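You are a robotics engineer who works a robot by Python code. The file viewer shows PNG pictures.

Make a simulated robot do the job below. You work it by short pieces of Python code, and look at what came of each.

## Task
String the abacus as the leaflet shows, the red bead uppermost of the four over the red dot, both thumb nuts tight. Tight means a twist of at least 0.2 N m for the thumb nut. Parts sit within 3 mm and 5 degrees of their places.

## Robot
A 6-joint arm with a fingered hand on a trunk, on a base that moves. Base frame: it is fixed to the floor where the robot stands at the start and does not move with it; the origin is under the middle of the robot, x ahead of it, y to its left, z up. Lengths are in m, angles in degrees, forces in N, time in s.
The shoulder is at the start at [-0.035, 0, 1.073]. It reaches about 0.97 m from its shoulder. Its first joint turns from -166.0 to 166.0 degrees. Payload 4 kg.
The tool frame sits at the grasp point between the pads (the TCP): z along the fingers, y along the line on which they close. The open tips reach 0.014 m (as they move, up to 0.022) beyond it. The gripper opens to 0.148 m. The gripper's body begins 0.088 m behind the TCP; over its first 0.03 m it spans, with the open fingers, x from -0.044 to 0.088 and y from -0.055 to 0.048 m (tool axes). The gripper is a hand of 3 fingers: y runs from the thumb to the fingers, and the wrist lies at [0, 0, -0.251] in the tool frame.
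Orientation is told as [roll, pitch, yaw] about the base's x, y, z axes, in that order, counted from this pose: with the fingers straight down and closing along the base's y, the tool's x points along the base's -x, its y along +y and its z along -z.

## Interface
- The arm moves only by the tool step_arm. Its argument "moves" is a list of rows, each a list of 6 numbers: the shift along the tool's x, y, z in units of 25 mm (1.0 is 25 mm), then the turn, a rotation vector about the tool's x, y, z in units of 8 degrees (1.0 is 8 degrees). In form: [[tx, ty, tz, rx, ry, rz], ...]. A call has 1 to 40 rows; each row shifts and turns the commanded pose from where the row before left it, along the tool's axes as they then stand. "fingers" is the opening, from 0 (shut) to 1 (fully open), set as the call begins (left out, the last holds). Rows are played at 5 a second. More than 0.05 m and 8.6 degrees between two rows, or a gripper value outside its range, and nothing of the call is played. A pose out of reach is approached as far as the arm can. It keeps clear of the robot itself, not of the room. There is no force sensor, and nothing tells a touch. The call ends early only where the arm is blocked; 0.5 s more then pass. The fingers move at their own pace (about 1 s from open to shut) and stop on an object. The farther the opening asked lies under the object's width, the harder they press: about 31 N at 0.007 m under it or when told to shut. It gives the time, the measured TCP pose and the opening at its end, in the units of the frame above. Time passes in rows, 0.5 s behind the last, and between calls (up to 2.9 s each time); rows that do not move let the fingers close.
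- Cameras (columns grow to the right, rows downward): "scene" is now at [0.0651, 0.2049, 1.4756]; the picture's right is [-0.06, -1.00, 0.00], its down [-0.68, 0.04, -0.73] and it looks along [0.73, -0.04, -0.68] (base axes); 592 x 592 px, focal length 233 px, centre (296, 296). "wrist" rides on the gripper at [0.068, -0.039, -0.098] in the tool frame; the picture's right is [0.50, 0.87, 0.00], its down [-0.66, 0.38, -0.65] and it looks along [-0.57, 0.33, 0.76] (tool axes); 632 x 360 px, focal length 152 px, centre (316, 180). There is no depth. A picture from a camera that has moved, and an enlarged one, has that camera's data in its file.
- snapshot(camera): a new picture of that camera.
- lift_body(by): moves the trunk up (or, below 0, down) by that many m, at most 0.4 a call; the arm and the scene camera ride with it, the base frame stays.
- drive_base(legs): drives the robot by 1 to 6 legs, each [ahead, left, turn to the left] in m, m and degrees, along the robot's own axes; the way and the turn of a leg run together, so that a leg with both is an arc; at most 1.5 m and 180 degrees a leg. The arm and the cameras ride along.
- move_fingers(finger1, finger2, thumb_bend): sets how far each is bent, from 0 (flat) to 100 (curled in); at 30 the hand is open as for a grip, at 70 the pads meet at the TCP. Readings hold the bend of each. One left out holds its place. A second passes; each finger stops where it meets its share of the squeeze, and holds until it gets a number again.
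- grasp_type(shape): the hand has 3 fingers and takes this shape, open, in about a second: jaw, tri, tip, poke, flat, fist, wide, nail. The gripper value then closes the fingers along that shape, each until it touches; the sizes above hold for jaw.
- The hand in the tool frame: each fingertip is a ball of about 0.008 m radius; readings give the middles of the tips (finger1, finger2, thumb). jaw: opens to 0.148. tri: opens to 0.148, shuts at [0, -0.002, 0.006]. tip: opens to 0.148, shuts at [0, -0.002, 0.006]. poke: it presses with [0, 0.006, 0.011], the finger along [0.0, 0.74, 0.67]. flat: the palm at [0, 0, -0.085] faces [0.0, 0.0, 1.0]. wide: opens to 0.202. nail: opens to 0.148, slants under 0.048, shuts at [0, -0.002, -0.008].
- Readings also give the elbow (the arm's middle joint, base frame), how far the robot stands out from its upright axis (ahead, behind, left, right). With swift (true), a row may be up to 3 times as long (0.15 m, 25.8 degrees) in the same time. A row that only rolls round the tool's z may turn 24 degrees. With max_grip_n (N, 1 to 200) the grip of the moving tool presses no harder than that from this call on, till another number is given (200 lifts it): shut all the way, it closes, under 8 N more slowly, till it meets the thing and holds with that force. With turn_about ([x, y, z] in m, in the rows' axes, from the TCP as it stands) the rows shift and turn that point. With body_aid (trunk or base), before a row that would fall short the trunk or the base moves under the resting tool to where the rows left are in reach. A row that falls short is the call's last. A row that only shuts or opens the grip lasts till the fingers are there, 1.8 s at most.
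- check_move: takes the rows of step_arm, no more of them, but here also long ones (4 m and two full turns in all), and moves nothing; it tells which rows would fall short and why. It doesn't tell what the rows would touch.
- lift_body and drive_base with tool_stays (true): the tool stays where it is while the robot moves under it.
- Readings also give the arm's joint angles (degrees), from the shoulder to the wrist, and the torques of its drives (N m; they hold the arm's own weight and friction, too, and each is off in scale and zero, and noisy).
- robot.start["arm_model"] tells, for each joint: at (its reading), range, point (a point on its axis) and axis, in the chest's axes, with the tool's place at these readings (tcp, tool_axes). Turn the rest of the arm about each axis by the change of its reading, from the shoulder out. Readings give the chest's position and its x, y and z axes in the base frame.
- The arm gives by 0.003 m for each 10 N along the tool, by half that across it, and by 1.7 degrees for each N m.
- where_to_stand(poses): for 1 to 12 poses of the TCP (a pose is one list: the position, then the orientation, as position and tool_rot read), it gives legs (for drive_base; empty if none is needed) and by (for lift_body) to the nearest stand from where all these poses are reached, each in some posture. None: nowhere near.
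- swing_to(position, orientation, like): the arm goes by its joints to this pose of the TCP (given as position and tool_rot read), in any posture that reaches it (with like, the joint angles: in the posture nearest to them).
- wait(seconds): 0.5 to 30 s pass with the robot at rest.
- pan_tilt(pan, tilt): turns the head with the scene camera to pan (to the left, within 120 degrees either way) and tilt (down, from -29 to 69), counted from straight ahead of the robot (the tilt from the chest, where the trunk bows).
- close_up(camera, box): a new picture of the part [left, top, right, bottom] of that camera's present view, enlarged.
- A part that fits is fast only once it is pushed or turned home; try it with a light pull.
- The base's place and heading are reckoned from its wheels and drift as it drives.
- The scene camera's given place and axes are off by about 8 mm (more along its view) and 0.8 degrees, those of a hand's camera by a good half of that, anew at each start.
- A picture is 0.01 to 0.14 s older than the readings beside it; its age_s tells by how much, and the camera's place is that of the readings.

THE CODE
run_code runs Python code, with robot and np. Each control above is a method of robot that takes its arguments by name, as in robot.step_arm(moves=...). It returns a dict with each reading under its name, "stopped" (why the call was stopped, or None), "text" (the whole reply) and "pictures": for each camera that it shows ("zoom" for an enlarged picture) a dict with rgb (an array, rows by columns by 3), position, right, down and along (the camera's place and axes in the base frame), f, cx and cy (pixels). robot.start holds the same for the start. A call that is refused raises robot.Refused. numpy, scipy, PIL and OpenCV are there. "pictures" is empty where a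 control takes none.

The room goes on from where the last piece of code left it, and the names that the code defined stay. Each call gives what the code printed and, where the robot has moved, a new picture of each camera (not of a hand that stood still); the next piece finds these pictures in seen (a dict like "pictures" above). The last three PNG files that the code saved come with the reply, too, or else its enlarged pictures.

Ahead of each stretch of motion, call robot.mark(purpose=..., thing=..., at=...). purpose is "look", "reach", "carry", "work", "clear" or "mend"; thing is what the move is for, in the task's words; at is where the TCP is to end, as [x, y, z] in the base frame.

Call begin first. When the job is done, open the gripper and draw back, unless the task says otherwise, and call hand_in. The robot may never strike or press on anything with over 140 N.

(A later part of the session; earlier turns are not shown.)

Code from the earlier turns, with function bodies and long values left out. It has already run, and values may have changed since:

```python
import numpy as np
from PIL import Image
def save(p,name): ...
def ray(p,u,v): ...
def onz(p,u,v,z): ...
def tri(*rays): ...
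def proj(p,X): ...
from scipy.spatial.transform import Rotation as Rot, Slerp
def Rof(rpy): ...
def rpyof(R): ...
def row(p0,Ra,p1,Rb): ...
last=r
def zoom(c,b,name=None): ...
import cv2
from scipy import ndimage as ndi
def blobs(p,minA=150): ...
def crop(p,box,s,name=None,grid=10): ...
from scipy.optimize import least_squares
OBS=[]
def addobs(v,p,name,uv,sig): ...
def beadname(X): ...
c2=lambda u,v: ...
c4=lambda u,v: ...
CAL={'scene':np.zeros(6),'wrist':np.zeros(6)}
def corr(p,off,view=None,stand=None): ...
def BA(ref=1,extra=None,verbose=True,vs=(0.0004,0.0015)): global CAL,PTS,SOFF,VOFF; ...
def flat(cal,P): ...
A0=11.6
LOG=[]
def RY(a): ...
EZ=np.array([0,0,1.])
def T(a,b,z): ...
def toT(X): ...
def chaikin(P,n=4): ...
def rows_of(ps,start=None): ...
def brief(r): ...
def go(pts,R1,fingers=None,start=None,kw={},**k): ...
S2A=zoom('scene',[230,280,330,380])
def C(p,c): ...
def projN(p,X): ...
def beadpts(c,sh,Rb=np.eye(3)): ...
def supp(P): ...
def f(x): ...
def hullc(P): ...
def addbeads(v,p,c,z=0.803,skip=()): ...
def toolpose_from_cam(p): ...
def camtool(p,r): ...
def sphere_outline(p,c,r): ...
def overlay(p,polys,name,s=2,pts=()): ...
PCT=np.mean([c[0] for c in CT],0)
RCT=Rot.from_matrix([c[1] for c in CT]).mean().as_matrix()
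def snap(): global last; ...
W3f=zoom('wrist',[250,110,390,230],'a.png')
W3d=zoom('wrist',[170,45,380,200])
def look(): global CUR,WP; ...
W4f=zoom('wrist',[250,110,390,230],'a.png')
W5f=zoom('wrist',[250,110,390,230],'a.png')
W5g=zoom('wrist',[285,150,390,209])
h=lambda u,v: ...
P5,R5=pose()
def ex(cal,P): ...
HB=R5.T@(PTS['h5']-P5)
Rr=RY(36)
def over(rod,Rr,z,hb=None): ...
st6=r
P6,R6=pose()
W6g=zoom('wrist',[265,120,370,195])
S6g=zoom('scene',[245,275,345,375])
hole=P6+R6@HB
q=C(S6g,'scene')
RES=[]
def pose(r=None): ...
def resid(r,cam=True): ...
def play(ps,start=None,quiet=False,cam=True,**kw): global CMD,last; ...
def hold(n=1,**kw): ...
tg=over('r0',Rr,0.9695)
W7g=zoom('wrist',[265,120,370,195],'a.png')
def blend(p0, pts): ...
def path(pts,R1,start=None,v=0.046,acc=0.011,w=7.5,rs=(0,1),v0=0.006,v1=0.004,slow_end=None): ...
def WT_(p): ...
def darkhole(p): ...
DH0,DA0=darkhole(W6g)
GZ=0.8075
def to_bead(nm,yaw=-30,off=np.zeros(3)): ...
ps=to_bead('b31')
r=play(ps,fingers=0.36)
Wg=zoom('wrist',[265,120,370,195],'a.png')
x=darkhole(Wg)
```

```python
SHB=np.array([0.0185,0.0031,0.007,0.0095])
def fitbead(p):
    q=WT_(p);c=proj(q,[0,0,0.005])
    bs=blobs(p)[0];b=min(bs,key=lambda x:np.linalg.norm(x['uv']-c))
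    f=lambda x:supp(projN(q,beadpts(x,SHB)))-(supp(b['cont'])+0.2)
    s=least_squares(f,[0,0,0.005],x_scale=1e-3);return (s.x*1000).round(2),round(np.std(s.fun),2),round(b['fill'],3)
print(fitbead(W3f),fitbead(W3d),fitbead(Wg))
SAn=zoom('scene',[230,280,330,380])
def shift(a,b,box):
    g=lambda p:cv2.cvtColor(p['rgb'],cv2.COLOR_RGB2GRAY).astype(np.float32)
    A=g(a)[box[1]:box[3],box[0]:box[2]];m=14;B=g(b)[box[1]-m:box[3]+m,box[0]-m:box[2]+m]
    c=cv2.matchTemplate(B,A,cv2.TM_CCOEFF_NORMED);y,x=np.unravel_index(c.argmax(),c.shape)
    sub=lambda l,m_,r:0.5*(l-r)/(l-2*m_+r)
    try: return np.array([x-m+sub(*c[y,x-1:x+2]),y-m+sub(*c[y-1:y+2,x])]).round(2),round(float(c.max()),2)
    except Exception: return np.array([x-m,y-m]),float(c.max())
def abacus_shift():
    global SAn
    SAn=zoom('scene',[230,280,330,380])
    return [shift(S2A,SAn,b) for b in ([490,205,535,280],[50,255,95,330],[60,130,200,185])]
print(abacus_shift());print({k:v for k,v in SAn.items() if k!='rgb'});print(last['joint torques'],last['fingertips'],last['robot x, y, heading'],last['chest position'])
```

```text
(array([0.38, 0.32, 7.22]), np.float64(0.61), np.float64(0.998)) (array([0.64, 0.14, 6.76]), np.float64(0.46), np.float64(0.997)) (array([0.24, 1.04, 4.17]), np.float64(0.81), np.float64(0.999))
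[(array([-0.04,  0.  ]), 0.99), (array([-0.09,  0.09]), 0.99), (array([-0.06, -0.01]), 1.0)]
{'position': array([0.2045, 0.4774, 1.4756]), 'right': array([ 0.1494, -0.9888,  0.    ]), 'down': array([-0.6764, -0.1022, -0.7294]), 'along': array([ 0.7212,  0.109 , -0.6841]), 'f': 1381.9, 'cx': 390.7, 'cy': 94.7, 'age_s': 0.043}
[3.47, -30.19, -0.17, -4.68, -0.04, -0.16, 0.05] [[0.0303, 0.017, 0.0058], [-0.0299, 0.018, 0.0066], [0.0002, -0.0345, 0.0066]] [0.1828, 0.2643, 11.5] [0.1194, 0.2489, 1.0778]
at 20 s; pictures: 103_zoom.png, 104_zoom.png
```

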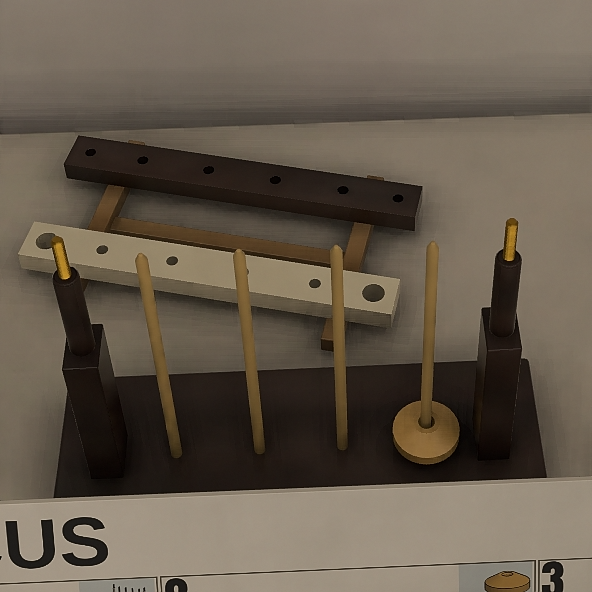

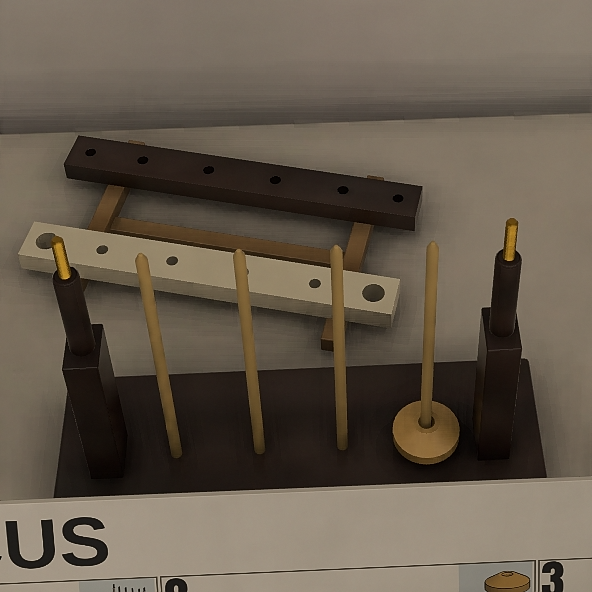

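```python
BOX=[265,120,370,195]
RYAW={'r0':36,'r1':30,'r2':30,'r3':24}
ROFF={k:np.zeros(3) for k in RYAW}
def grip():
    global Wgrip,hb
    r=hold(3,fingers=0.0,max_grip_n=8,quiet=True)
    Wgrip=zoom('wrist',BOX);x,A=darkhole(Wgrip)
    print(' grip open',r['opening'],'hole',((x-DH0)*1000).round(2),round(A))
    assert 0.028<r['opening']<0.038 and not r['stopped']
def carry(rod,label):
    global Whov,hb
    P,R=pose();Rr=RY(RYAW[rod]);tg=over(rod,Rr,1.003)+ROFF[rod]
    pts=[(np.r_[P[:2],0.885],0.05,0.14),(T(0.728,0.10,1.03),0.16,0.12),(np.r_[tg[:2],1.03],0.03,0.02),tg]
    ps=path(pts,Rr,rs=(0.10,0.85),slow_end=(0.01,0.012))
    robot.mark(purpose='carry',thing=label,at=[float(tg[0]),float(tg[1]),0.9695])
    r=play(ps,quiet=True);Whov=zoom('wrist',BOX);x,A=darkhole(Whov)
    print(' hover',rod,'open',r['opening'],'hole',((x-DH0)*1000).round(2),round(A),'res',r['e'].round(2))
    assert 0.028<r['opening']<0.038 and not r['stopped']
    return x-DH0
def insert(rod,d):
    global Wins
    Rr=RY(RYAW[rod]);tg=over(rod,Rr,0.9695,HB+d)+ROFF[rod]
    t0=np.array(last['joint torques'])
    r=play(path([(np.r_[tg[:2],0.998],0.001,0.001),tg],Rr,v=0.009),quiet=True);Wins=zoom('wrist',BOX)
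    print(' in',rod,'open',r['opening'],'res',r['e'].round(2),'dtorque',(np.array(r['joint torques'])-t0).round(2),'shift',shift(Whov,Wins,[265,150,365,255]))
def sheet(pics,name,box=(170,130,460,360),n=4):
    ims=[np.asarray(p['rgb'])[box[1]:box[3],box[0]:box[2]] for p in pics]
    while len(ims)%n and len(ims)>n: ims.append(ims[0]*0)
    Image.fromarray(np.vstack([np.hstack(ims[i:i+n]) for i in range(0,len(ims),n)]).astype(np.uint8)).save(name)
grip();d=carry('r1','tan bead 2 onto the second rod')
print(np.array(last['fingertips']).mean(0))
sheet([W6g,Wgrip,Whov],'a.png');zoom('scene',[245,275,345,375],'b.png')
```

```text
grip open 0.0316 hole [-0.35  1.85  0.  ] 915
 hover r1 open 0.0289 hole [-4.37  3.87  0.  ] 837 res [-1.13 -0.88 -0.56  0.06  0.26 -0.21]
[-0.0001  0.0013  0.0051]
at 26 s; pictures: scene, wrist, a.png, b.png
```

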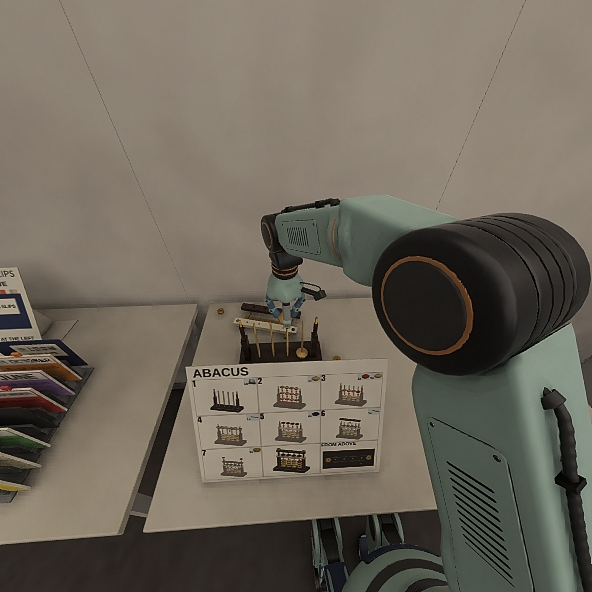

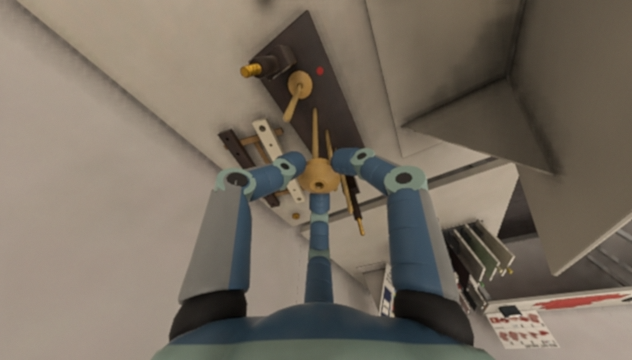

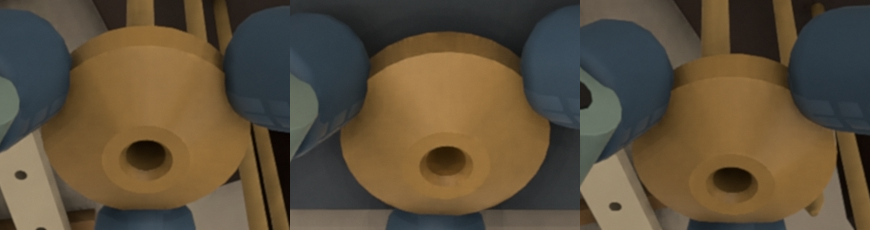

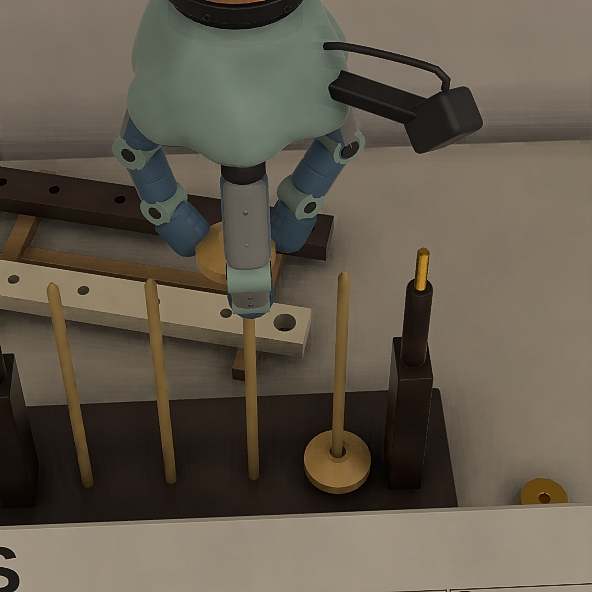

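```python
print(last['fingertips'],last['bend'],LOG[-2]['fingertips'])
Wn=zoom('wrist',[285,150,390,209]);overlay(Wn,[],'a.png')
Sn=zoom('scene',[268,295,308,335],'b.png');x=darkhole(Wn);print((x[0]-DH0)*1000)
overlay(Wgrip,[],'c.png')
```

```text
[[0.0203, 0.0089, 0.0038], [-0.0213, 0.0144, 0.0056], [0.0006, -0.0194, 0.006]] [63.0, 60.0, 64.0] [[0.0223, 0.0128, 0.0054], [-0.0219, 0.0127, 0.0061], [-0.0007, -0.0218, 0.0058]]
[-4.3323  3.8533  0.    ]
at 26 s; pictures: a.png, b.png, c.png
```

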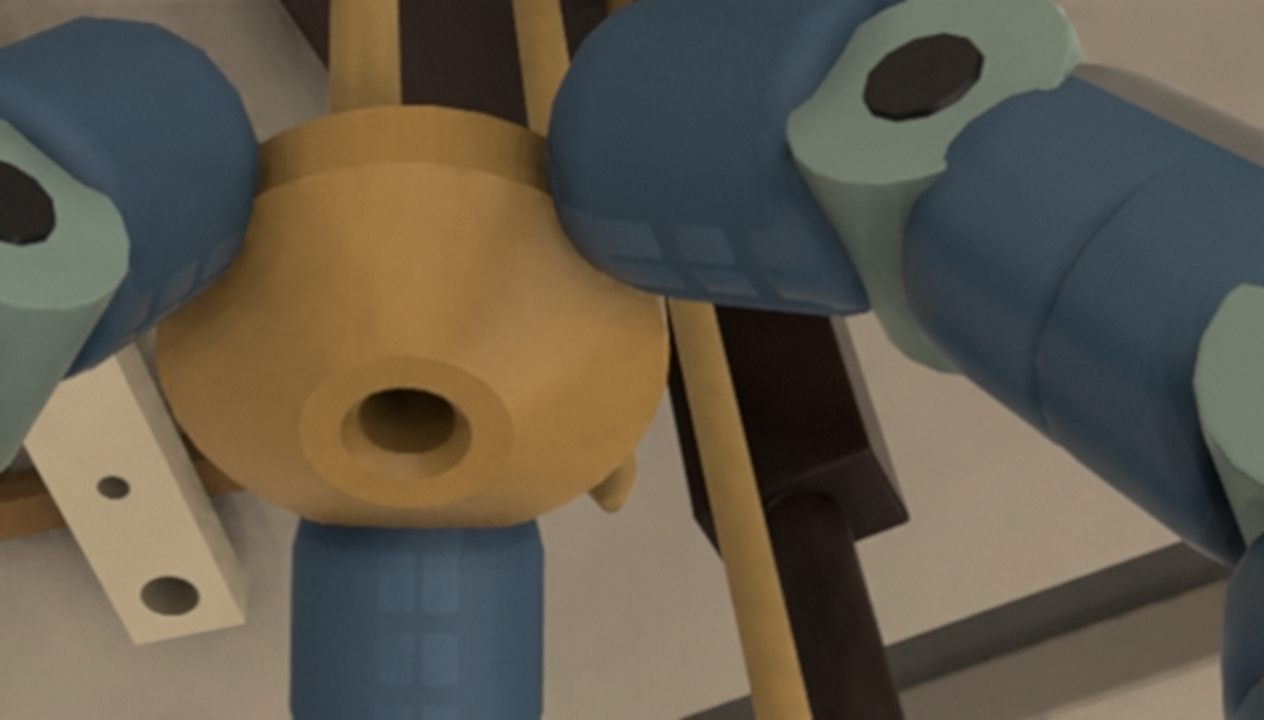

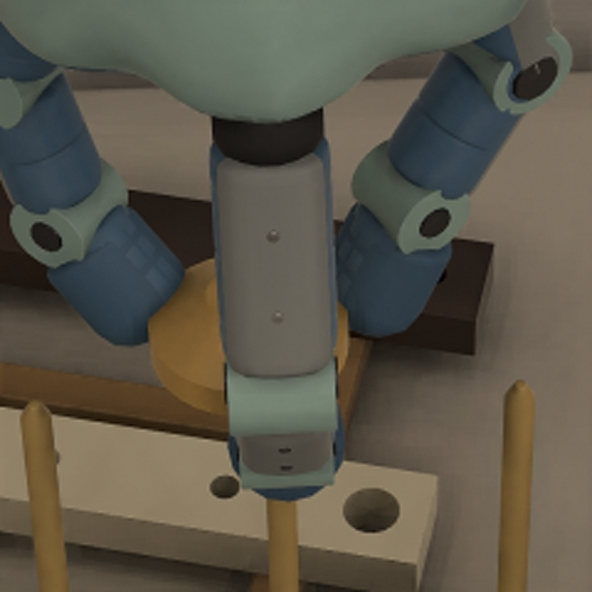

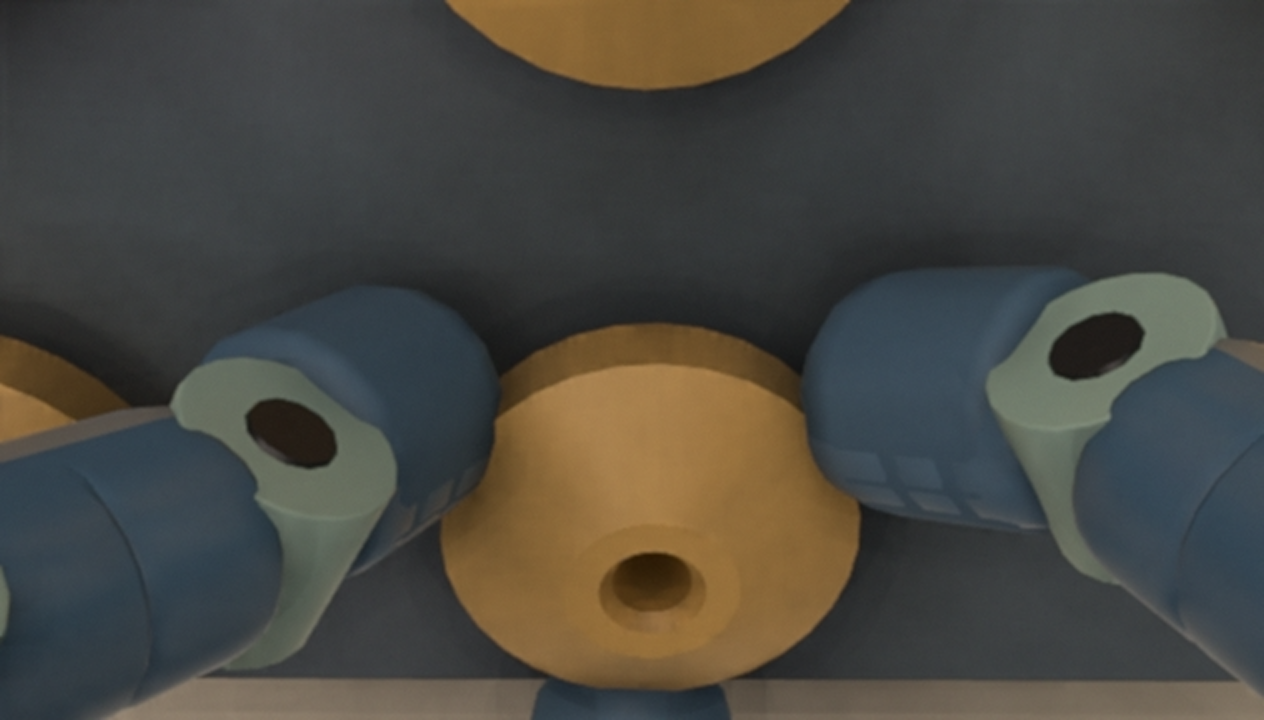

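```python
ref=dict(rb=[(395,34),(300,47),(490,49),(220,88),(570,95)],rt=[(395,85),(300,99),(490,101),(220,142),(570,146),(130,298),(653,296),(160,395),(620,395),(230,458),(545,462),(392,496)],hub=[(283,368),(502,368),(392,285),(392,453)],ch=[(324,370),(459,370),(392,319),(392,421)])
now=dict(rb=[(405,105),(320,118),(490,116),(265,147),(545,141)],rt=[(405,162),(320,175),(490,173),(265,200),(545,198),(157,345),(669,342),(190,435),(630,440),(270,500),(550,502),(412,527)],hub=[(300,431),(513,431),(406,355),(406,507)],ch=[(341,432),(472,432),(406,387),(406,479)])
def circres(q,pts,c,n,rad):
    out=[]
    for u,v in pts:
        o,d=ray(q,u,v);X=o+d*((c-o)@n)/(d@n);out.append(np.linalg.norm(X-c)-rad)
    return out
def bres(q,D,x,sh,s=0.5):
    c=x[:3];n=np.r_[x[3:5],-1];n/=np.linalg.norm(n);R,hh,r,H,rc=sh
    g=lambda k:[(u*s,v*s) for u,v in D[k]]
    return np.r_[circres(q,g('rb'),c-hh*n,n,R),circres(q,g('rt'),c+hh*n,n,R),circres(q,g('hub'),c+H*n,n,r),circres(q,g('ch'),c+H*n,n,rc)]*1e4
s=least_squares(lambda x:np.r_[bres(WT_(W5g),ref,np.r_[x[:3],0,0],x[3:]),(x[2]-x[6]-HB[2])*1e4],[0,0,0.005,0.0185,0.003,0.007,0.009,0.0045],x_scale=1e-3)
print(s.x*1000,np.std(s.fun));SH5=s.x[3:].copy();BC0=s.x[:3].copy()
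for q,D in [(WT_(W5g),ref),(WT_(Wn),now)]:
    s=least_squares(lambda x:bres(q,D,x,SH5),np.r_[BC0,0,0],x_scale=1e-3);print(s.x[:3]*1000,np.degrees(s.x[3:]),np.std(s.fun))
xb=s.x
```

```text
[ 0.4012  0.6615  5.9431 18.5952  3.412   7.5244  9.8982  4.6042] 1.284608690535677
[0.3944 0.6756 5.9554] [-0.0346 -0.1361] 1.3042965232494175
[-3.4018  4.5579  6.3827] [-4.7905  0.6149] 2.774108841166574
at 26 s; pictures: none, as the robot has not moved
```

```python
def aligned(rod,yaw,x,zc):
    # tool pose that puts the bead (centre x[:3], axis x[3:]) upright with its centre at height zc over the rod
    n=np.r_[x[3:5],-1];n/=np.linalg.norm(n);Rr=RY(yaw);nb=Rr@n
    ax=np.cross(nb,EZ);Rr=Rot.from_rotvec(ax/max(np.linalg.norm(ax),1e-9)*np.arcsin(np.linalg.norm(ax))).as_matrix()@Rr
    return np.r_[PTS[rod][:2],zc]+ROFF[rod]-Rr@x[:3],Rr
p,R=aligned('r1',30,xb,0.9925)
r=play(path([p],R,v=0.005,w=3))
Wn2=zoom('wrist',[285,150,390,209]);print(shift(Wn,Wn2,[140,170,270,260]),r['fingertips']);overlay(Wn2,[],'a.png')
```

```text
t 26.8 pos [0.6281, 0.5589, 0.9997] T [0.7277 0.4212 0.9997] rot [0.7, -4.7, 41.8] open 0.0285 bend [64.0, 61.0, 64.0] stop None
   res [[1.21, -0.32, 1.17, 0.01, 0.12, 0.23], [-0.81, -2.09, -1.55, 0.04, 0.18, 0.25]]
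(array([-3.14, -4.62]), 0.99) [[0.0173, 0.0119, 0.0036], [-0.0218, 0.0131, 0.0064], [-0.0005, -0.02, 0.0059]]
at 27 s; pictures: scene, wrist, a.png
```

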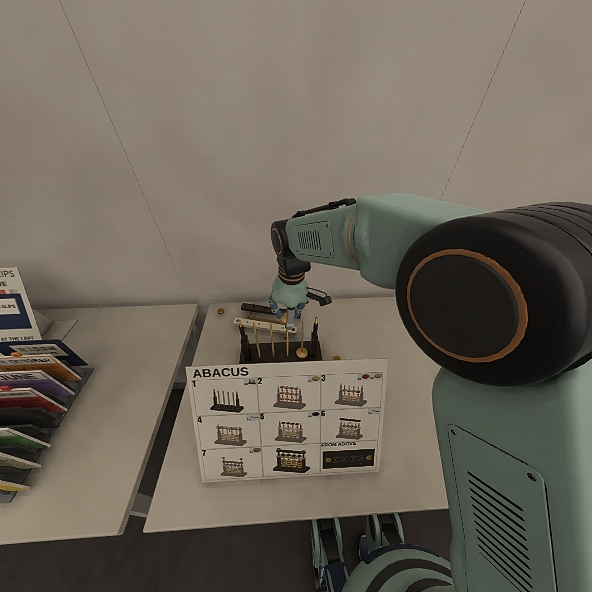

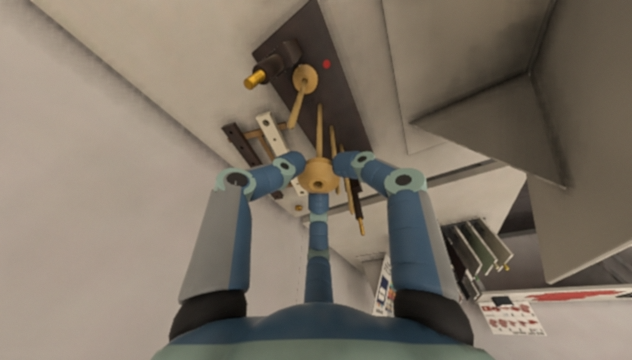

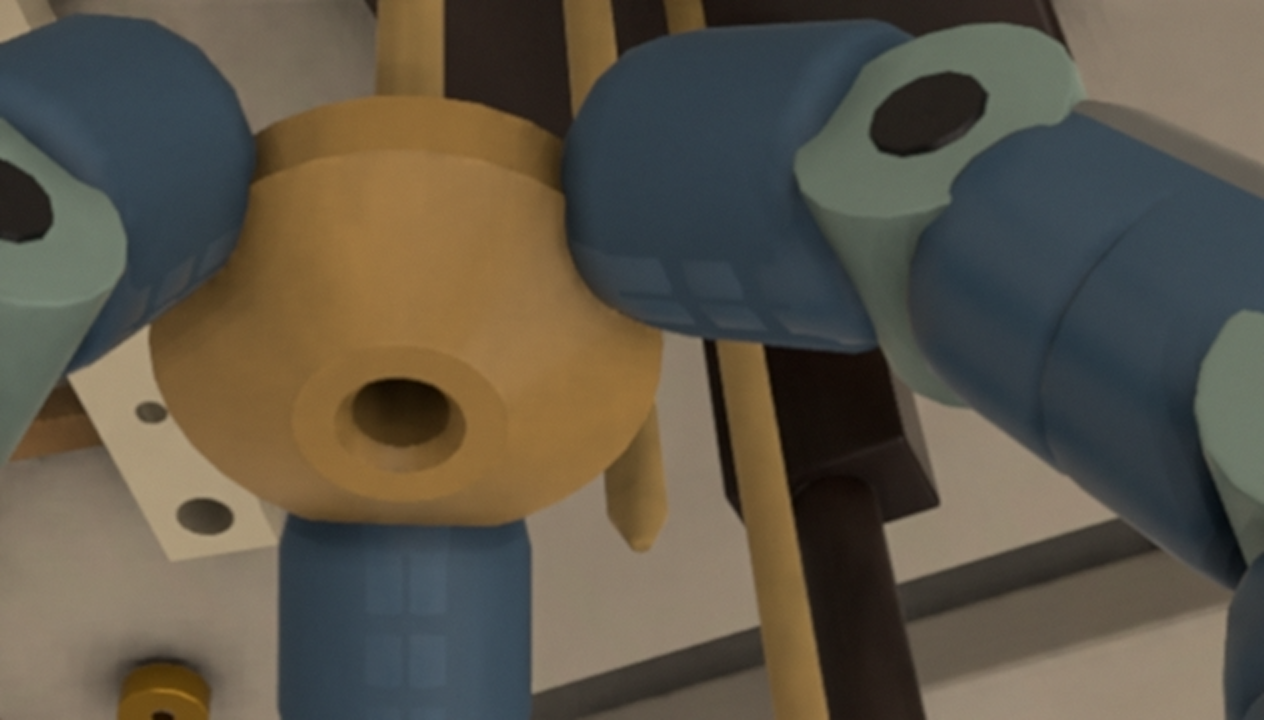

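```python
xb2=xb+[0.00045,-0.00072,0,0,0]
p,R=aligned('r1',30,xb2,0.964)
t0=np.array(last['joint torques'])
r=play(path([(np.r_[p[:2],CMD[0][2]-0.002],0.001,0.001),p],R,v=0.007));print(np.array(r['joint torques'])-t0,r['fingertips'])
Wn3=zoom('wrist',[285,150,390,209]);overlay(Wn3,[],'a.png');zoom('scene',[245,275,345,375],'b.png')
```

```text
t 28.2 pos [0.6274, 0.5604, 0.9695] T [0.7273 0.4228 0.9695] rot [0.7, -4.7, 41.8] open 0.0297 bend [64.0, 61.0, 63.0] stop None
   res [[0.65, 0.34, -0.57, 0.01, 0.12, 0.23], [-0.33, 0.25, -0.11, 0.02, 0.15, 0.26]]
[-0.67 -1.    0.03  0.69 -0.06  0.39 -0.01] [[0.0168, 0.0123, 0.0038], [-0.023, 0.0122, 0.0058], [-0.0002, -0.0187, 0.0051]]
at 28 s; pictures: scene, wrist, a.png, b.png
```

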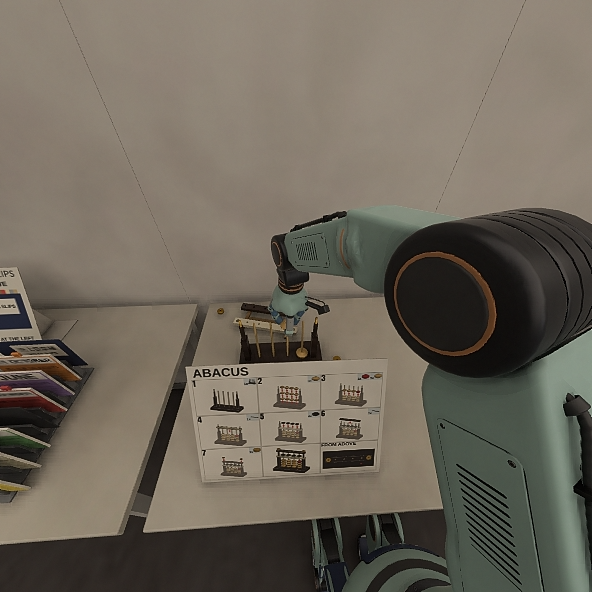

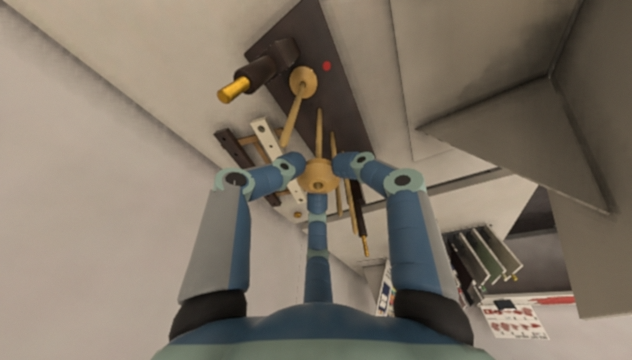

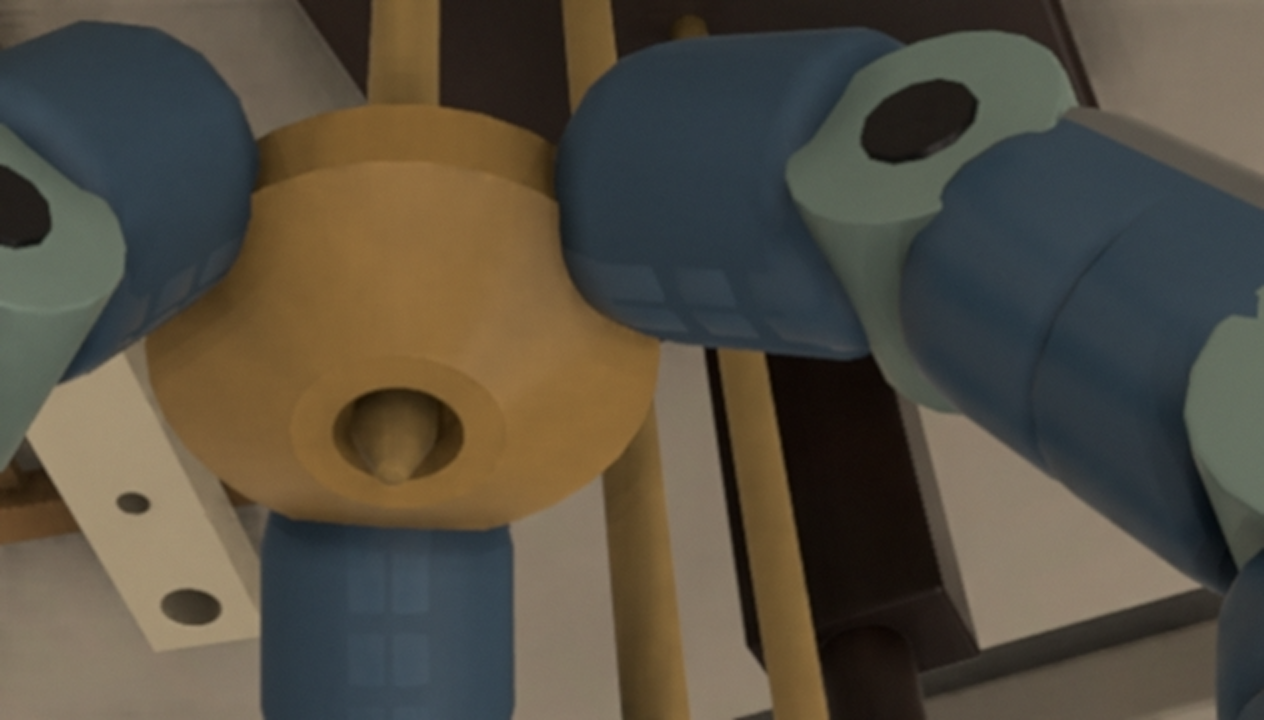

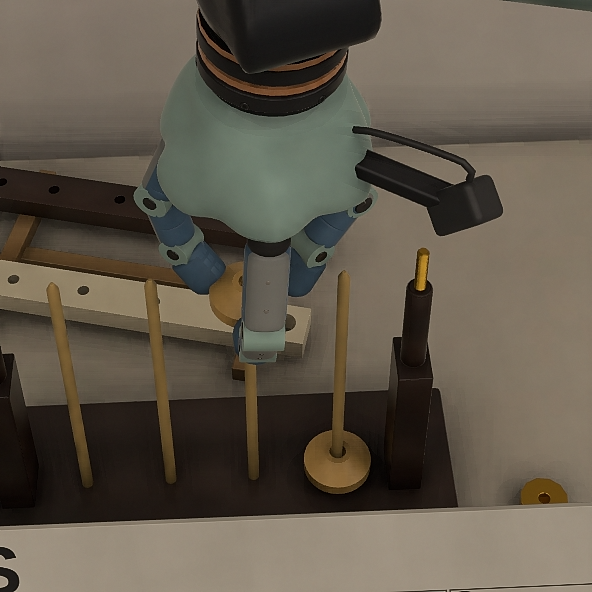

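```python
GZ=0.8087
BOFF=np.zeros(3)
BOFF[:2]=(RY(-30)@np.array([-0.0003,0.0007,0]))[:2]
def reach(nm,label,prev,yaw=-30):
    global Wg
    ps=to_bead(nm,yaw,BOFF)
    robot.mark(purpose='reach',thing=label,at=[float(x) for x in ps[-1][0]])
    r=play(ps,fingers=0.37,quiet=True);Wg=zoom('wrist',BOX)
    try: fb=fitbead(Wg)
    except Exception as e: fb=None
    print('at',nm,'bead',fb,'res',r['e'].round(2),'abacus',[s[0].tolist() for s in abacus_shift()])
    assert not r['stopped']
    return fb
def grip(f=0.205,F=8):
    global Wgrip,hb
    r=hold(2,fingers=f,max_grip_n=F,quiet=True)
    Wgrip=zoom('wrist',BOX);x,A=darkhole(Wgrip)
    print(' grip open',r['opening'],'hole',((x-DH0)*1000).round(2),round(A),r['fingertips'])
    assert 0.028<r['opening']<0.038 and not r['stopped']
fb=reach('b32','tan bead 3','tan bead 2')
if np.hypot(fb[0][0]-.5,fb[0][1]-.3)<1.5: grip()
sheet([Wg,Wgrip],'a.png');save(SAn,'b.png')
```

```text
at b32 bead (array([1.6 , 0.19, 5.  ]), np.float64(0.77), np.float64(0.999)) res [ 1.07 -1.22 -0.94 -0.05  0.24  0.23] abacus [[-0.07, -0.03], [-0.11, 0.08], [-0.08, -0.01]]
 grip open 0.0351 hole [ 0.24 -0.94  0.  ] 948 [[0.0209, 0.0122, 0.0054], [-0.0207, 0.0119, 0.0046], [-0.0008, -0.0241, 0.0047]]
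at 35 s; pictures: scene, wrist, a.png, b.png
```

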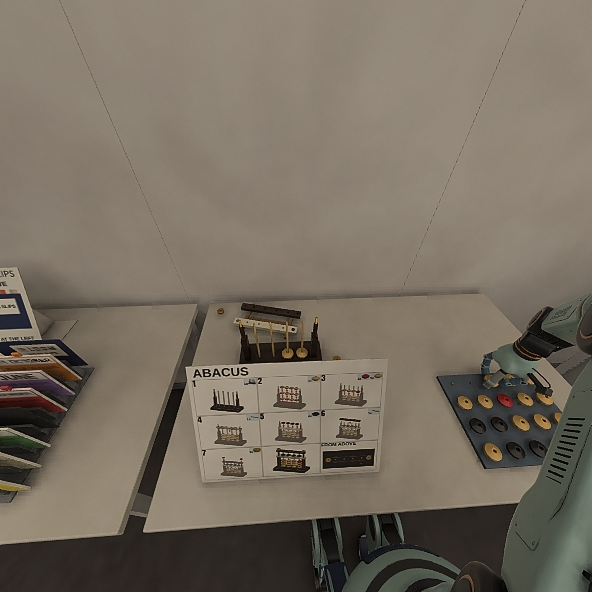

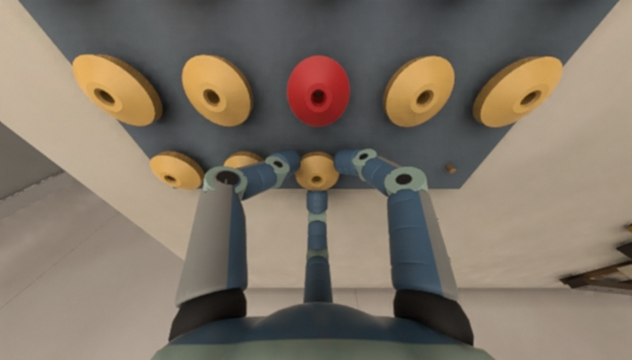

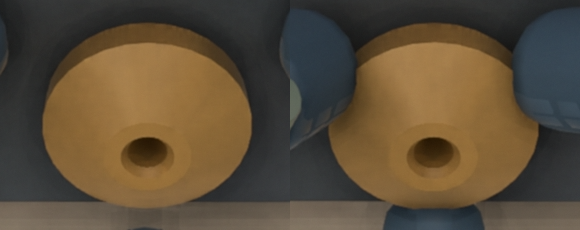

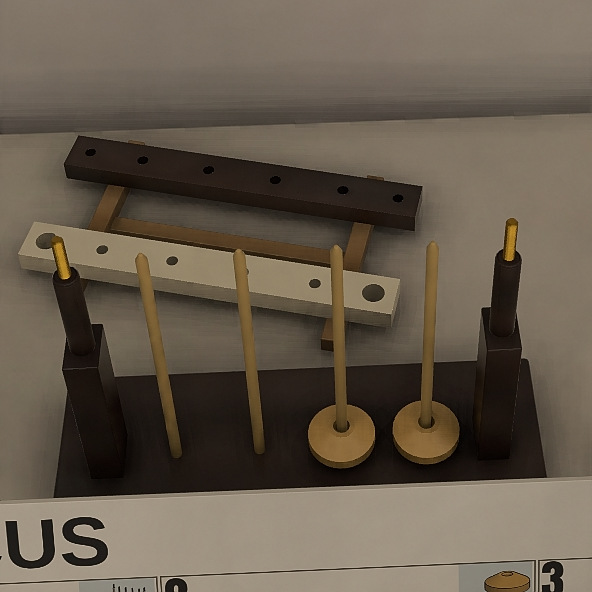

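```python
BOXB=[268,142,373,201]
def beadmodel(x,sh=None):
    R,hh,r,H,rc=SH5 if sh is None else sh
    c=x[:3];n=np.r_[x[3:5],-1];n/=np.linalg.norm(n)
    a=np.array([0.866,-0.5,0]);a=a-(a@n)*n;a/=np.linalg.norm(a);b=np.cross(n,a)
    def circ(cc,rad,angs):
        t=np.radians(np.array(angs,float));return cc+rad*(np.outer(np.cos(t),a)+np.outer(np.sin(t),b)),np.outer(-np.sin(t),a)+np.outer(np.cos(t),b)
    cs=[circ(c-hh*n,R,np.arange(-32,33,4)),circ(c+hh*n,R,np.arange(-32,33,4)),circ(c+hh*n,R,np.arange(92,269,4)),circ(c+H*n,r,np.arange(0,360,15)),circ(c+H*n,rc,np.arange(0,360,15))]
    return np.vstack([k[0] for k in cs]),np.vstack([k[1] for k in cs])
def edgefit(p,x0,ranges=(9,6,4,3,3),prior=(0.003,0.003,0.002,0.12,0.12)):
    q=WT_(p);im=np.log(np.asarray(p['rgb']).astype(np.float32)+8);im=cv2.GaussianBlur(im,(0,0),1.2);x=np.array(x0,float);k=p['f']/913
    for rg in ranges:
        X,Tn=beadmodel(x);uv=projN(q,X);t=projN(q,X+Tn*1e-4)-uv;t/=np.linalg.norm(t,axis=1)[:,None];nn=np.c_[-t[:,1],t[:,0]]
        ks=np.arange(-rg*k-1,rg*k+1.01,0.25);S=uv[:,None]+nn[:,None]*ks[None,:,None]-0.5
        prof=np.stack([ndi.map_coordinates(im[...,c],[S[...,1],S[...,0]],order=1,mode='nearest') for c in range(3)],-1)
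        g=np.linalg.norm(prof[:,8:]-prof[:,:-8],axis=-1);kk=ks[4:-4];g=g*np.exp(-0.5*(kk/(rg*k*1.2))**2)
        i=g.argmax(1);gm=g.max(1);w=np.clip(gm/0.04,0,1)*((i>0)&(i<len(kk)-1));tg=uv+nn*kk[i][:,None]
        f=lambda y:np.r_[w*((projN(q,beadmodel(y)[0])-tg)*nn).sum(1),(y-np.r_[BC0,0,0])/prior]
        s=least_squares(f,x,x_scale=[1e-3]*3+[.02]*2,loss='cauchy',f_scale=0.8);x=s.x
    res=s.fun[:-5];return x,float(np.mean((np.abs(res)<1.0)&(w>0.2)))
def beadpose(p):
    try: d=darkhole(p)[0]-DH0
    except Exception: d=np.zeros(3)
    best=max((edgefit(p,np.r_[BC0+dd,0,0]) for dd in (d,d*0.6,np.zeros(3))),key=lambda r:r[1])
    return best
def fmt(b): return '%s mm tilt %s q %.2f'%((b[0][:3]*1000).round(1),np.degrees(b[0][3:]).round(1),b[1])
for n,p in [('W5g',W5g),('W6g',W6g),('Wn',Wn),('Wn2',Wn2),('Wg',Wg),('Wgrip',Wgrip)]: print(n,fmt(beadpose(p)))
def carry(rod,label):
    global Whov
    P,R=pose();Rr=RY(RYAW[rod]);tg=over(rod,Rr,1.003)+ROFF[rod]
    pre=[(P+[0,0,0.004],R),(P+[0,0,0.012],R)]
    pts=[(np.r_[P[:2],0.885],0.05,0.14),(T(0.728,0.10,1.03),0.16,0.12),(np.r_[tg[:2],1.03],0.03,0.02),tg]
    ps=pre+path(pts,Rr,start=pre[-1],v0=0.01,rs=(0.09,0.85),slow_end=(0.01,0.012))
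    robot.mark(purpose='carry',thing=label,at=[float(tg[0]),float(tg[1]),0.9695])
    r=play(ps,quiet=True);Whov=zoom('wrist',BOXB);b=beadpose(Whov)
    print(' hover',rod,'open',r['opening'],fmt(b),'res',r['e'].round(2),r['fingertips'])
    assert 0.027<r['opening']<0.038 and not r['stopped']
    return b
b=carry('r2','tan bead 3 onto the third rod')
q=WT_(Whov);overlay(q,[],'a.png',pts=projN(q,beadmodel(b[0])[0]))
```

```text
W5g [0.6 0.6 5.7] mm tilt [-0.2 -0.1] q 0.85
W6g [0.6 0.5 5.6] mm tilt [-0.   0.1] q 0.85
Wn [-2.7  4.2  5.1] mm tilt [-4.9 -0.6] q 0.70
Wn2 [-2.6  3.7  5.5] mm tilt [-3.7 -1.5] q 0.71
Wg [1.  0.6 6.1] mm tilt [-0.4  0.2] q 0.98
Wgrip [ 0.9 -0.1  5.5] mm tilt [ 0.3 -0.5] q 0.88
 hover r2 open 0.0349 [ 0.5 -0.3  5.6] mm tilt [-0.6 -0.8] q 0.82 res [ 0.01 -1.12 -1.71  0.24  0.1  -0.07] [[0.02, 0.0112, 0.005], [-0.0204, 0.0109, 0.0053], [-0.0008, -0.0241, 0.0047]]
at 40 s; pictures: scene, wrist, a.png
```

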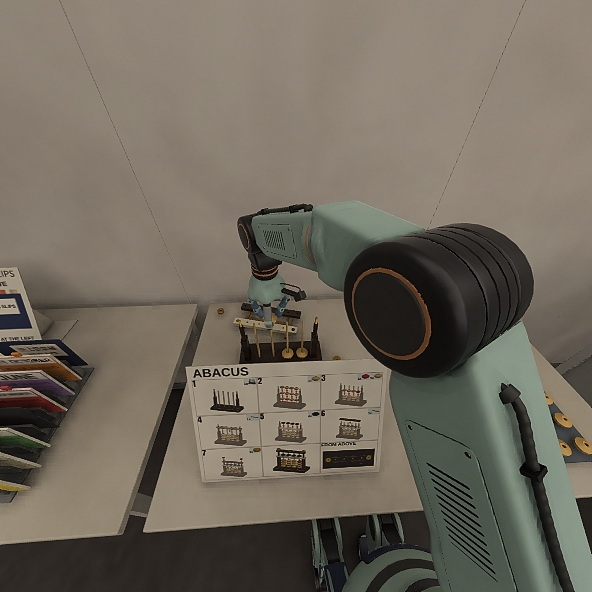

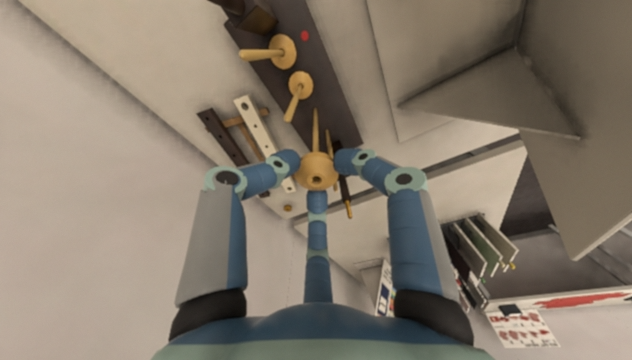

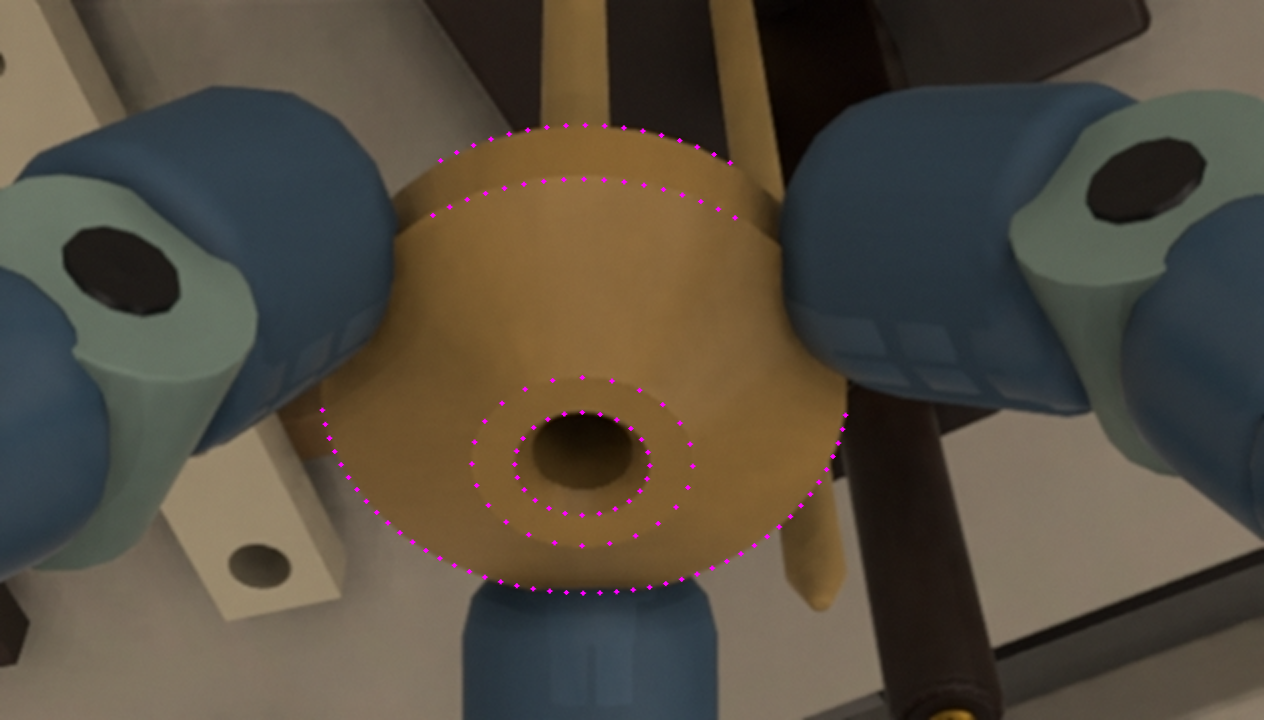

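```python
INS=[]
def insert(rod,b,zc=0.964):
    global Wins
    x=b[0].copy()
    if np.degrees(np.hypot(*x[3:]))<1.8: x[3:]=0
    p,R=aligned(rod,RYAW[rod],x,zc)
    assert np.linalg.norm(p[:2]-CMD[0][:2])<0.0035 and b[1]>0.5,'large offset'
    t0=np.array(last['joint torques'])
    r=play(path([(np.r_[p[:2],CMD[0][2]-0.005],0.001,0.001),p],R,v=0.010,v1=0.006,rs=(0,1)),quiet=True);Wins=zoom('wrist',BOXB);INS.append(Wins)
    b2=edgefit(Wins,b[0],ranges=(9,6,4,3));mv=(b2[0]-b[0])
    print(' in',rod,'open',r['opening'],'res',r['e'].round(2),'dtq',(np.array(r['joint torques'])-t0).round(2)[[0,1,3,4,5]],'moved',(mv[:3]*1000).round(1),np.degrees(mv[3:]).round(1),'q %.2f'%b2[1])
    assert not r['stopped'] and np.linalg.norm(mv[:3])<0.003 and b2[1]>0.45 and r['e'][2]<2.5,'check insertion'
insert('r2',b)
sheet([Wins],'a.png',box=(140,50,440,320))
```

```text
in r2 open 0.0353 res [-0.25 -1.29 -0.58  0.28  0.11 -0.04] dtq [ 0.02  0.39  0.25 -0.03  0.44] moved [-1.3 -1.  -0.1] [ 0.4 -1.3] q 0.86
at 41 s; pictures: scene, wrist, a.png
```

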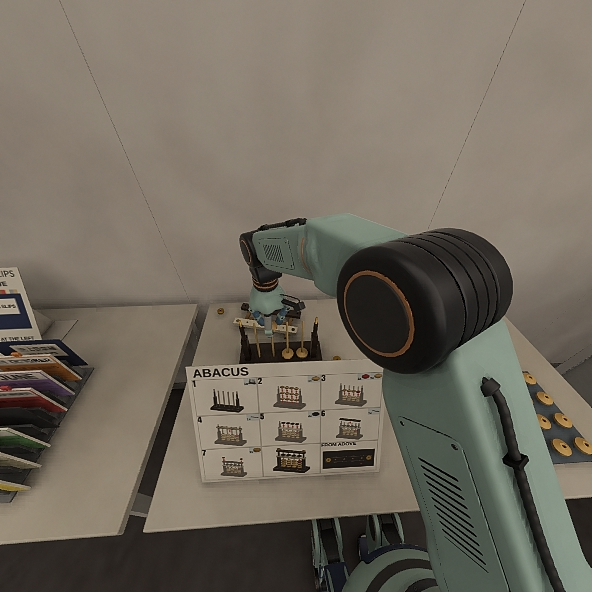

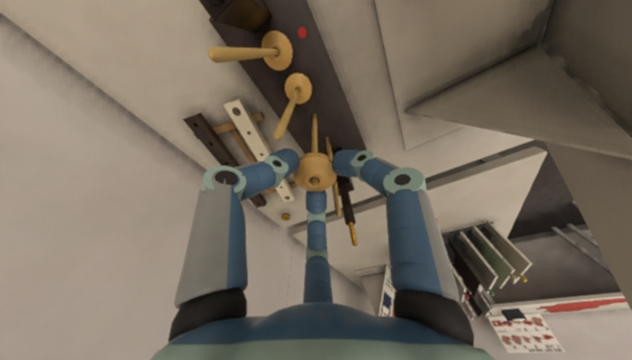

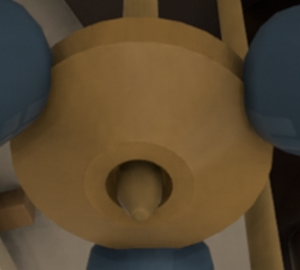

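```python
for a_,b_,R_ in [(W6g,W7g,RY(36)),(Wn2,Wn3,RY(30))]:
    b1=beadpose(a_);b2=edgefit(b_,b1[0]);print(((b2[0]-b1[0])[:3]*1000).round(1),(R_@(b2[0]-b1[0])[:3]*1000).round(1))
def holeval(p,x):
    q=WT_(p);n=np.r_[x[3:5],-1];n/=np.linalg.norm(n);c=proj(q,x[:3]+n*(SH5[3]-0.0012));k=p['f']/913
    g=np.asarray(p['rgb']).astype(float)[...,0];yy,xx=np.mgrid[:g.shape[0],:g.shape[1]];d=np.hypot(xx+.5-c[0],yy+.5-c[1])
    return g[d<11*k].mean()
print(holeval(Whov,b[0]),holeval(Wins,edgefit(Wins,b[0])[0]),holeval(W6g,beadpose(W6g)[0]),holeval(W7g,edgefit(W7g,beadpose(W6g)[0])[0]),holeval(Wn2,beadpose(Wn2)[0]),holeval(Wn3,edgefit(Wn3,beadpose(Wn2)[0])[0]))
ROFF['r2']+=[0.0017,0.0002,0];ROFF['r3']+=[0.0017,0.0004,0];ROFF['r1']+=[0.001,0,0];ROFF['r0']+=[0.0008,0,0]
def insert(rod,b,zc=0.964):
    global Wins
    x=b[0].copy()
    if np.degrees(np.hypot(*x[3:]))<1.8: x[3:]=0
    p,R=aligned(rod,RYAW[rod],x,zc)
    assert np.linalg.norm(p[:2]-CMD[0][:2])<0.0035 and b[1]>0.5,'large offset'
    t0=np.array(last['joint torques'])
    r=play(path([(np.r_[p[:2],CMD[0][2]-0.005],0.001,0.001),p],R,v=0.010,v1=0.006,rs=(0,1)),quiet=True);Wins=zoom('wrist',BOXB);INS.append(Wins)
    b2=edgefit(Wins,b[0],ranges=(9,6,4,3));mv=(b2[0]-b[0]);h0,h1=holeval(Whov,b[0]),holeval(Wins,b2[0])
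    print(' in',rod,'open',r['opening'],'res',r['e'].round(2),'dtq',(np.array(r['joint torques'])-t0).round(2)[[0,1,3,4,5]],'moved',(mv[:3]*1000).round(1),np.degrees(mv[3:]).round(1),'q %.2f'%b2[1],'hole %d->%d'%(h0,h1))
    assert not r['stopped'] and np.linalg.norm(mv[:3])<0.003 and b2[1]>0.45 and r['e'][2]<2.5 and h1>h0*1.25,'check insertion'
    d=R@mv[:3];ROFF[rod][:2]+=0.8*d[:2]
def cycle(nm,rod,label,where,yaw=-30):
    fb=reach(nm,label,None,yaw)
    bp=beadpose(Wg);print('  ',fmt(bp))
    e=bp[0][:3]-[0.0005,0.0002,0.0058]
    assert bp[1]>0.6 and np.linalg.norm(e)<0.004,'bead off'
    d=RY(yaw)@e;BOFF[:]+=0.7*d
    if np.linalg.norm(e)>0.0018: play([(CMD[0]+d,CMD[1])],quiet=True,cam=False)
    grip();b=carry(rod,label+' onto '+where);insert(rod,b)
INS.clear()
cycle('b33','r3','tan bead 4','the fourth rod')
sheet(INS,'a.png',box=(140,50,440,320));save(SAn,'b.png');zoom('scene',[230,275,330,375],'c.png')
```

```text
[-0.3 -0.2  0.2] [ 0.3  0.1 -0.2]
[-0.4 -0.1 -0.3] [0.3 0.2 0.3]
36.79947229551451 84.88095238095238 38.028688524590166 99.16460905349794 44.10846560846561 87.74406332453826
at b33 bead (array([ 1.24, -0.24,  5.64]), np.float64(0.78), np.float64(0.999)) res [-0.39 -0.45 -0.32  0.06  0.27  0.26] abacus [[-0.16, -0.04], [-0.24, 0.17], [-0.17, -0.0]]
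   [0.7 0.1 6.6] mm tilt [-0.4  0.2] q 0.90
 grip open 0.0355 hole [ 1.51 -1.67 -0.  ] 917 [[0.0208, 0.0117, 0.0047], [-0.0208, 0.0123, 0.0047], [-0.0007, -0.0239, 0.0056]]
 hover r3 open 0.0298 [-6.9  5.1  4.4] mm tilt [ 1.4 -1. ] q 0.43 res [-0.79 -0.35 -1.07 -0.28  0.36  0.32] [[0.0205, 0.0125, 0.0066], [-0.02, 0.0118, 0.0057], [-0.0001, -0.0229, 0.0052]]
Traceback (most recent call last):
  File "code36", line 30, in <module>
    cycle('b33','r3','tan bead 4','the fourth rod')
    ~~~~~^^^^^^^^^^^^^^^^^^^^^^^^^^^^^^^^^^^^^^^^^^
  File "code36", line 28, in cycle
    grip();b=carry(rod,label+' onto '+where);insert(rod,b)
                                             ~~~~~~^^^^^^^
  File "code36", line 14, in insert
    assert np.linalg.norm(p[:2]-CMD[0][:2])<0.0035 and b[1]>0.5,'large offset'
           ^^^^^^^^^^^^^^^^^^^^^^^^^^^^^^^^^^^^^^^^^^^^^^^^^^^^
AssertionError: large offset
at 54 s; pictures: scene, wrist, 143_zoom.png, 146_zoom.png, 149_zoom.png
```

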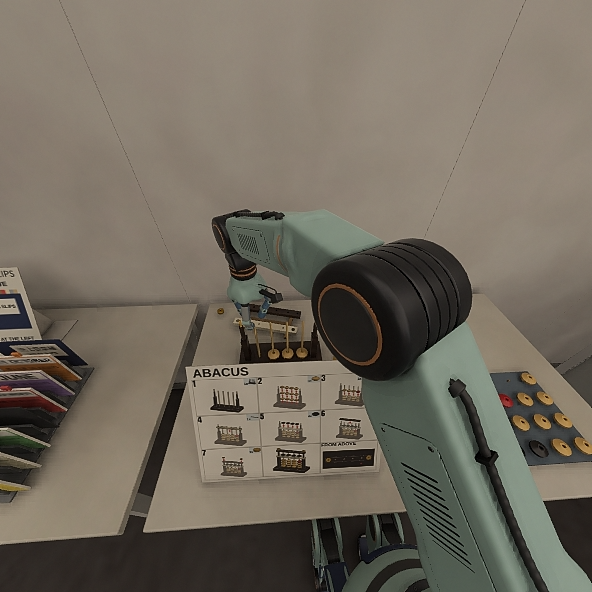

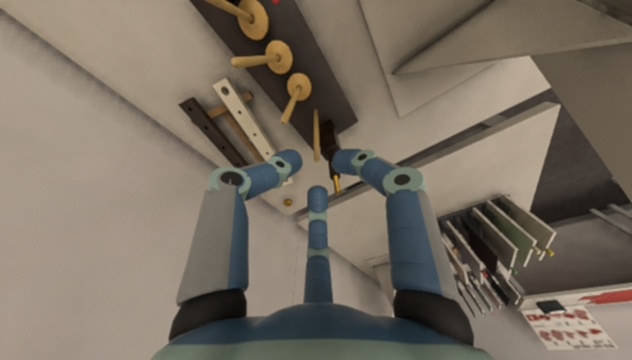

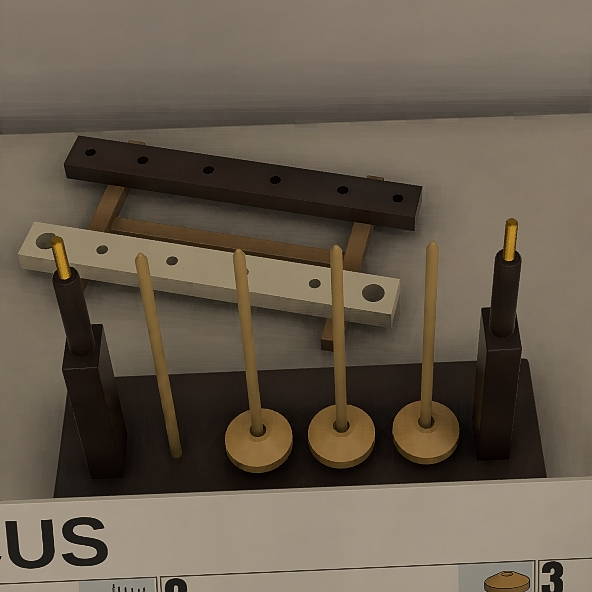

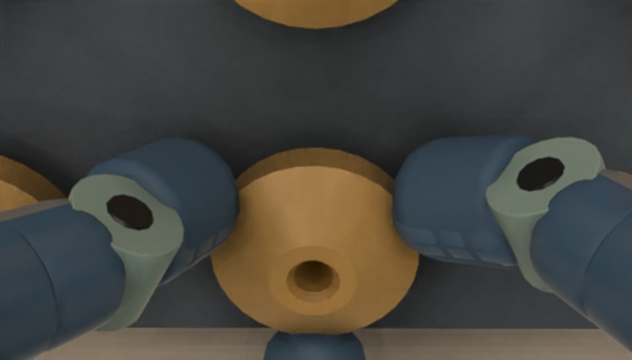

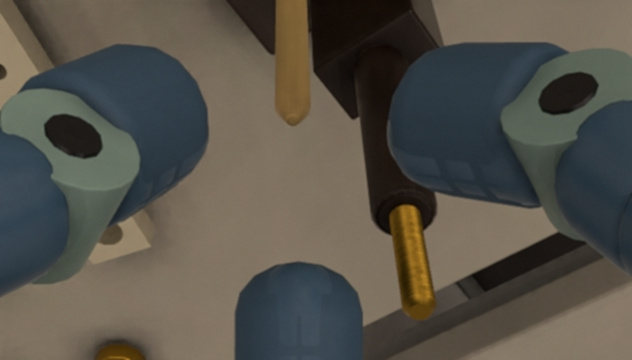

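```python
Sx=zoom('scene',[480,350,592,470]);q=C(Sx,'scene')
overlay(q,[],'a.png',pts=[proj(q,PTS[n]) for n in ['b33','b34','b22','b23','b24']])
zoom('scene',[180,270,420,400],'b.png')
print(LOG[-2]['fingertips'],LOG[-2]['opening'],fmt(beadpose(Wgrip)))
```

```text
[[0.0208, 0.0117, 0.0047], [-0.0208, 0.0123, 0.0047], [-0.0007, -0.0239, 0.0056]] 0.0355 [1.1 0.  6.8] mm tilt [ 0.2 -2.8] q 0.91
at 54 s; pictures: a.png, b.png
```

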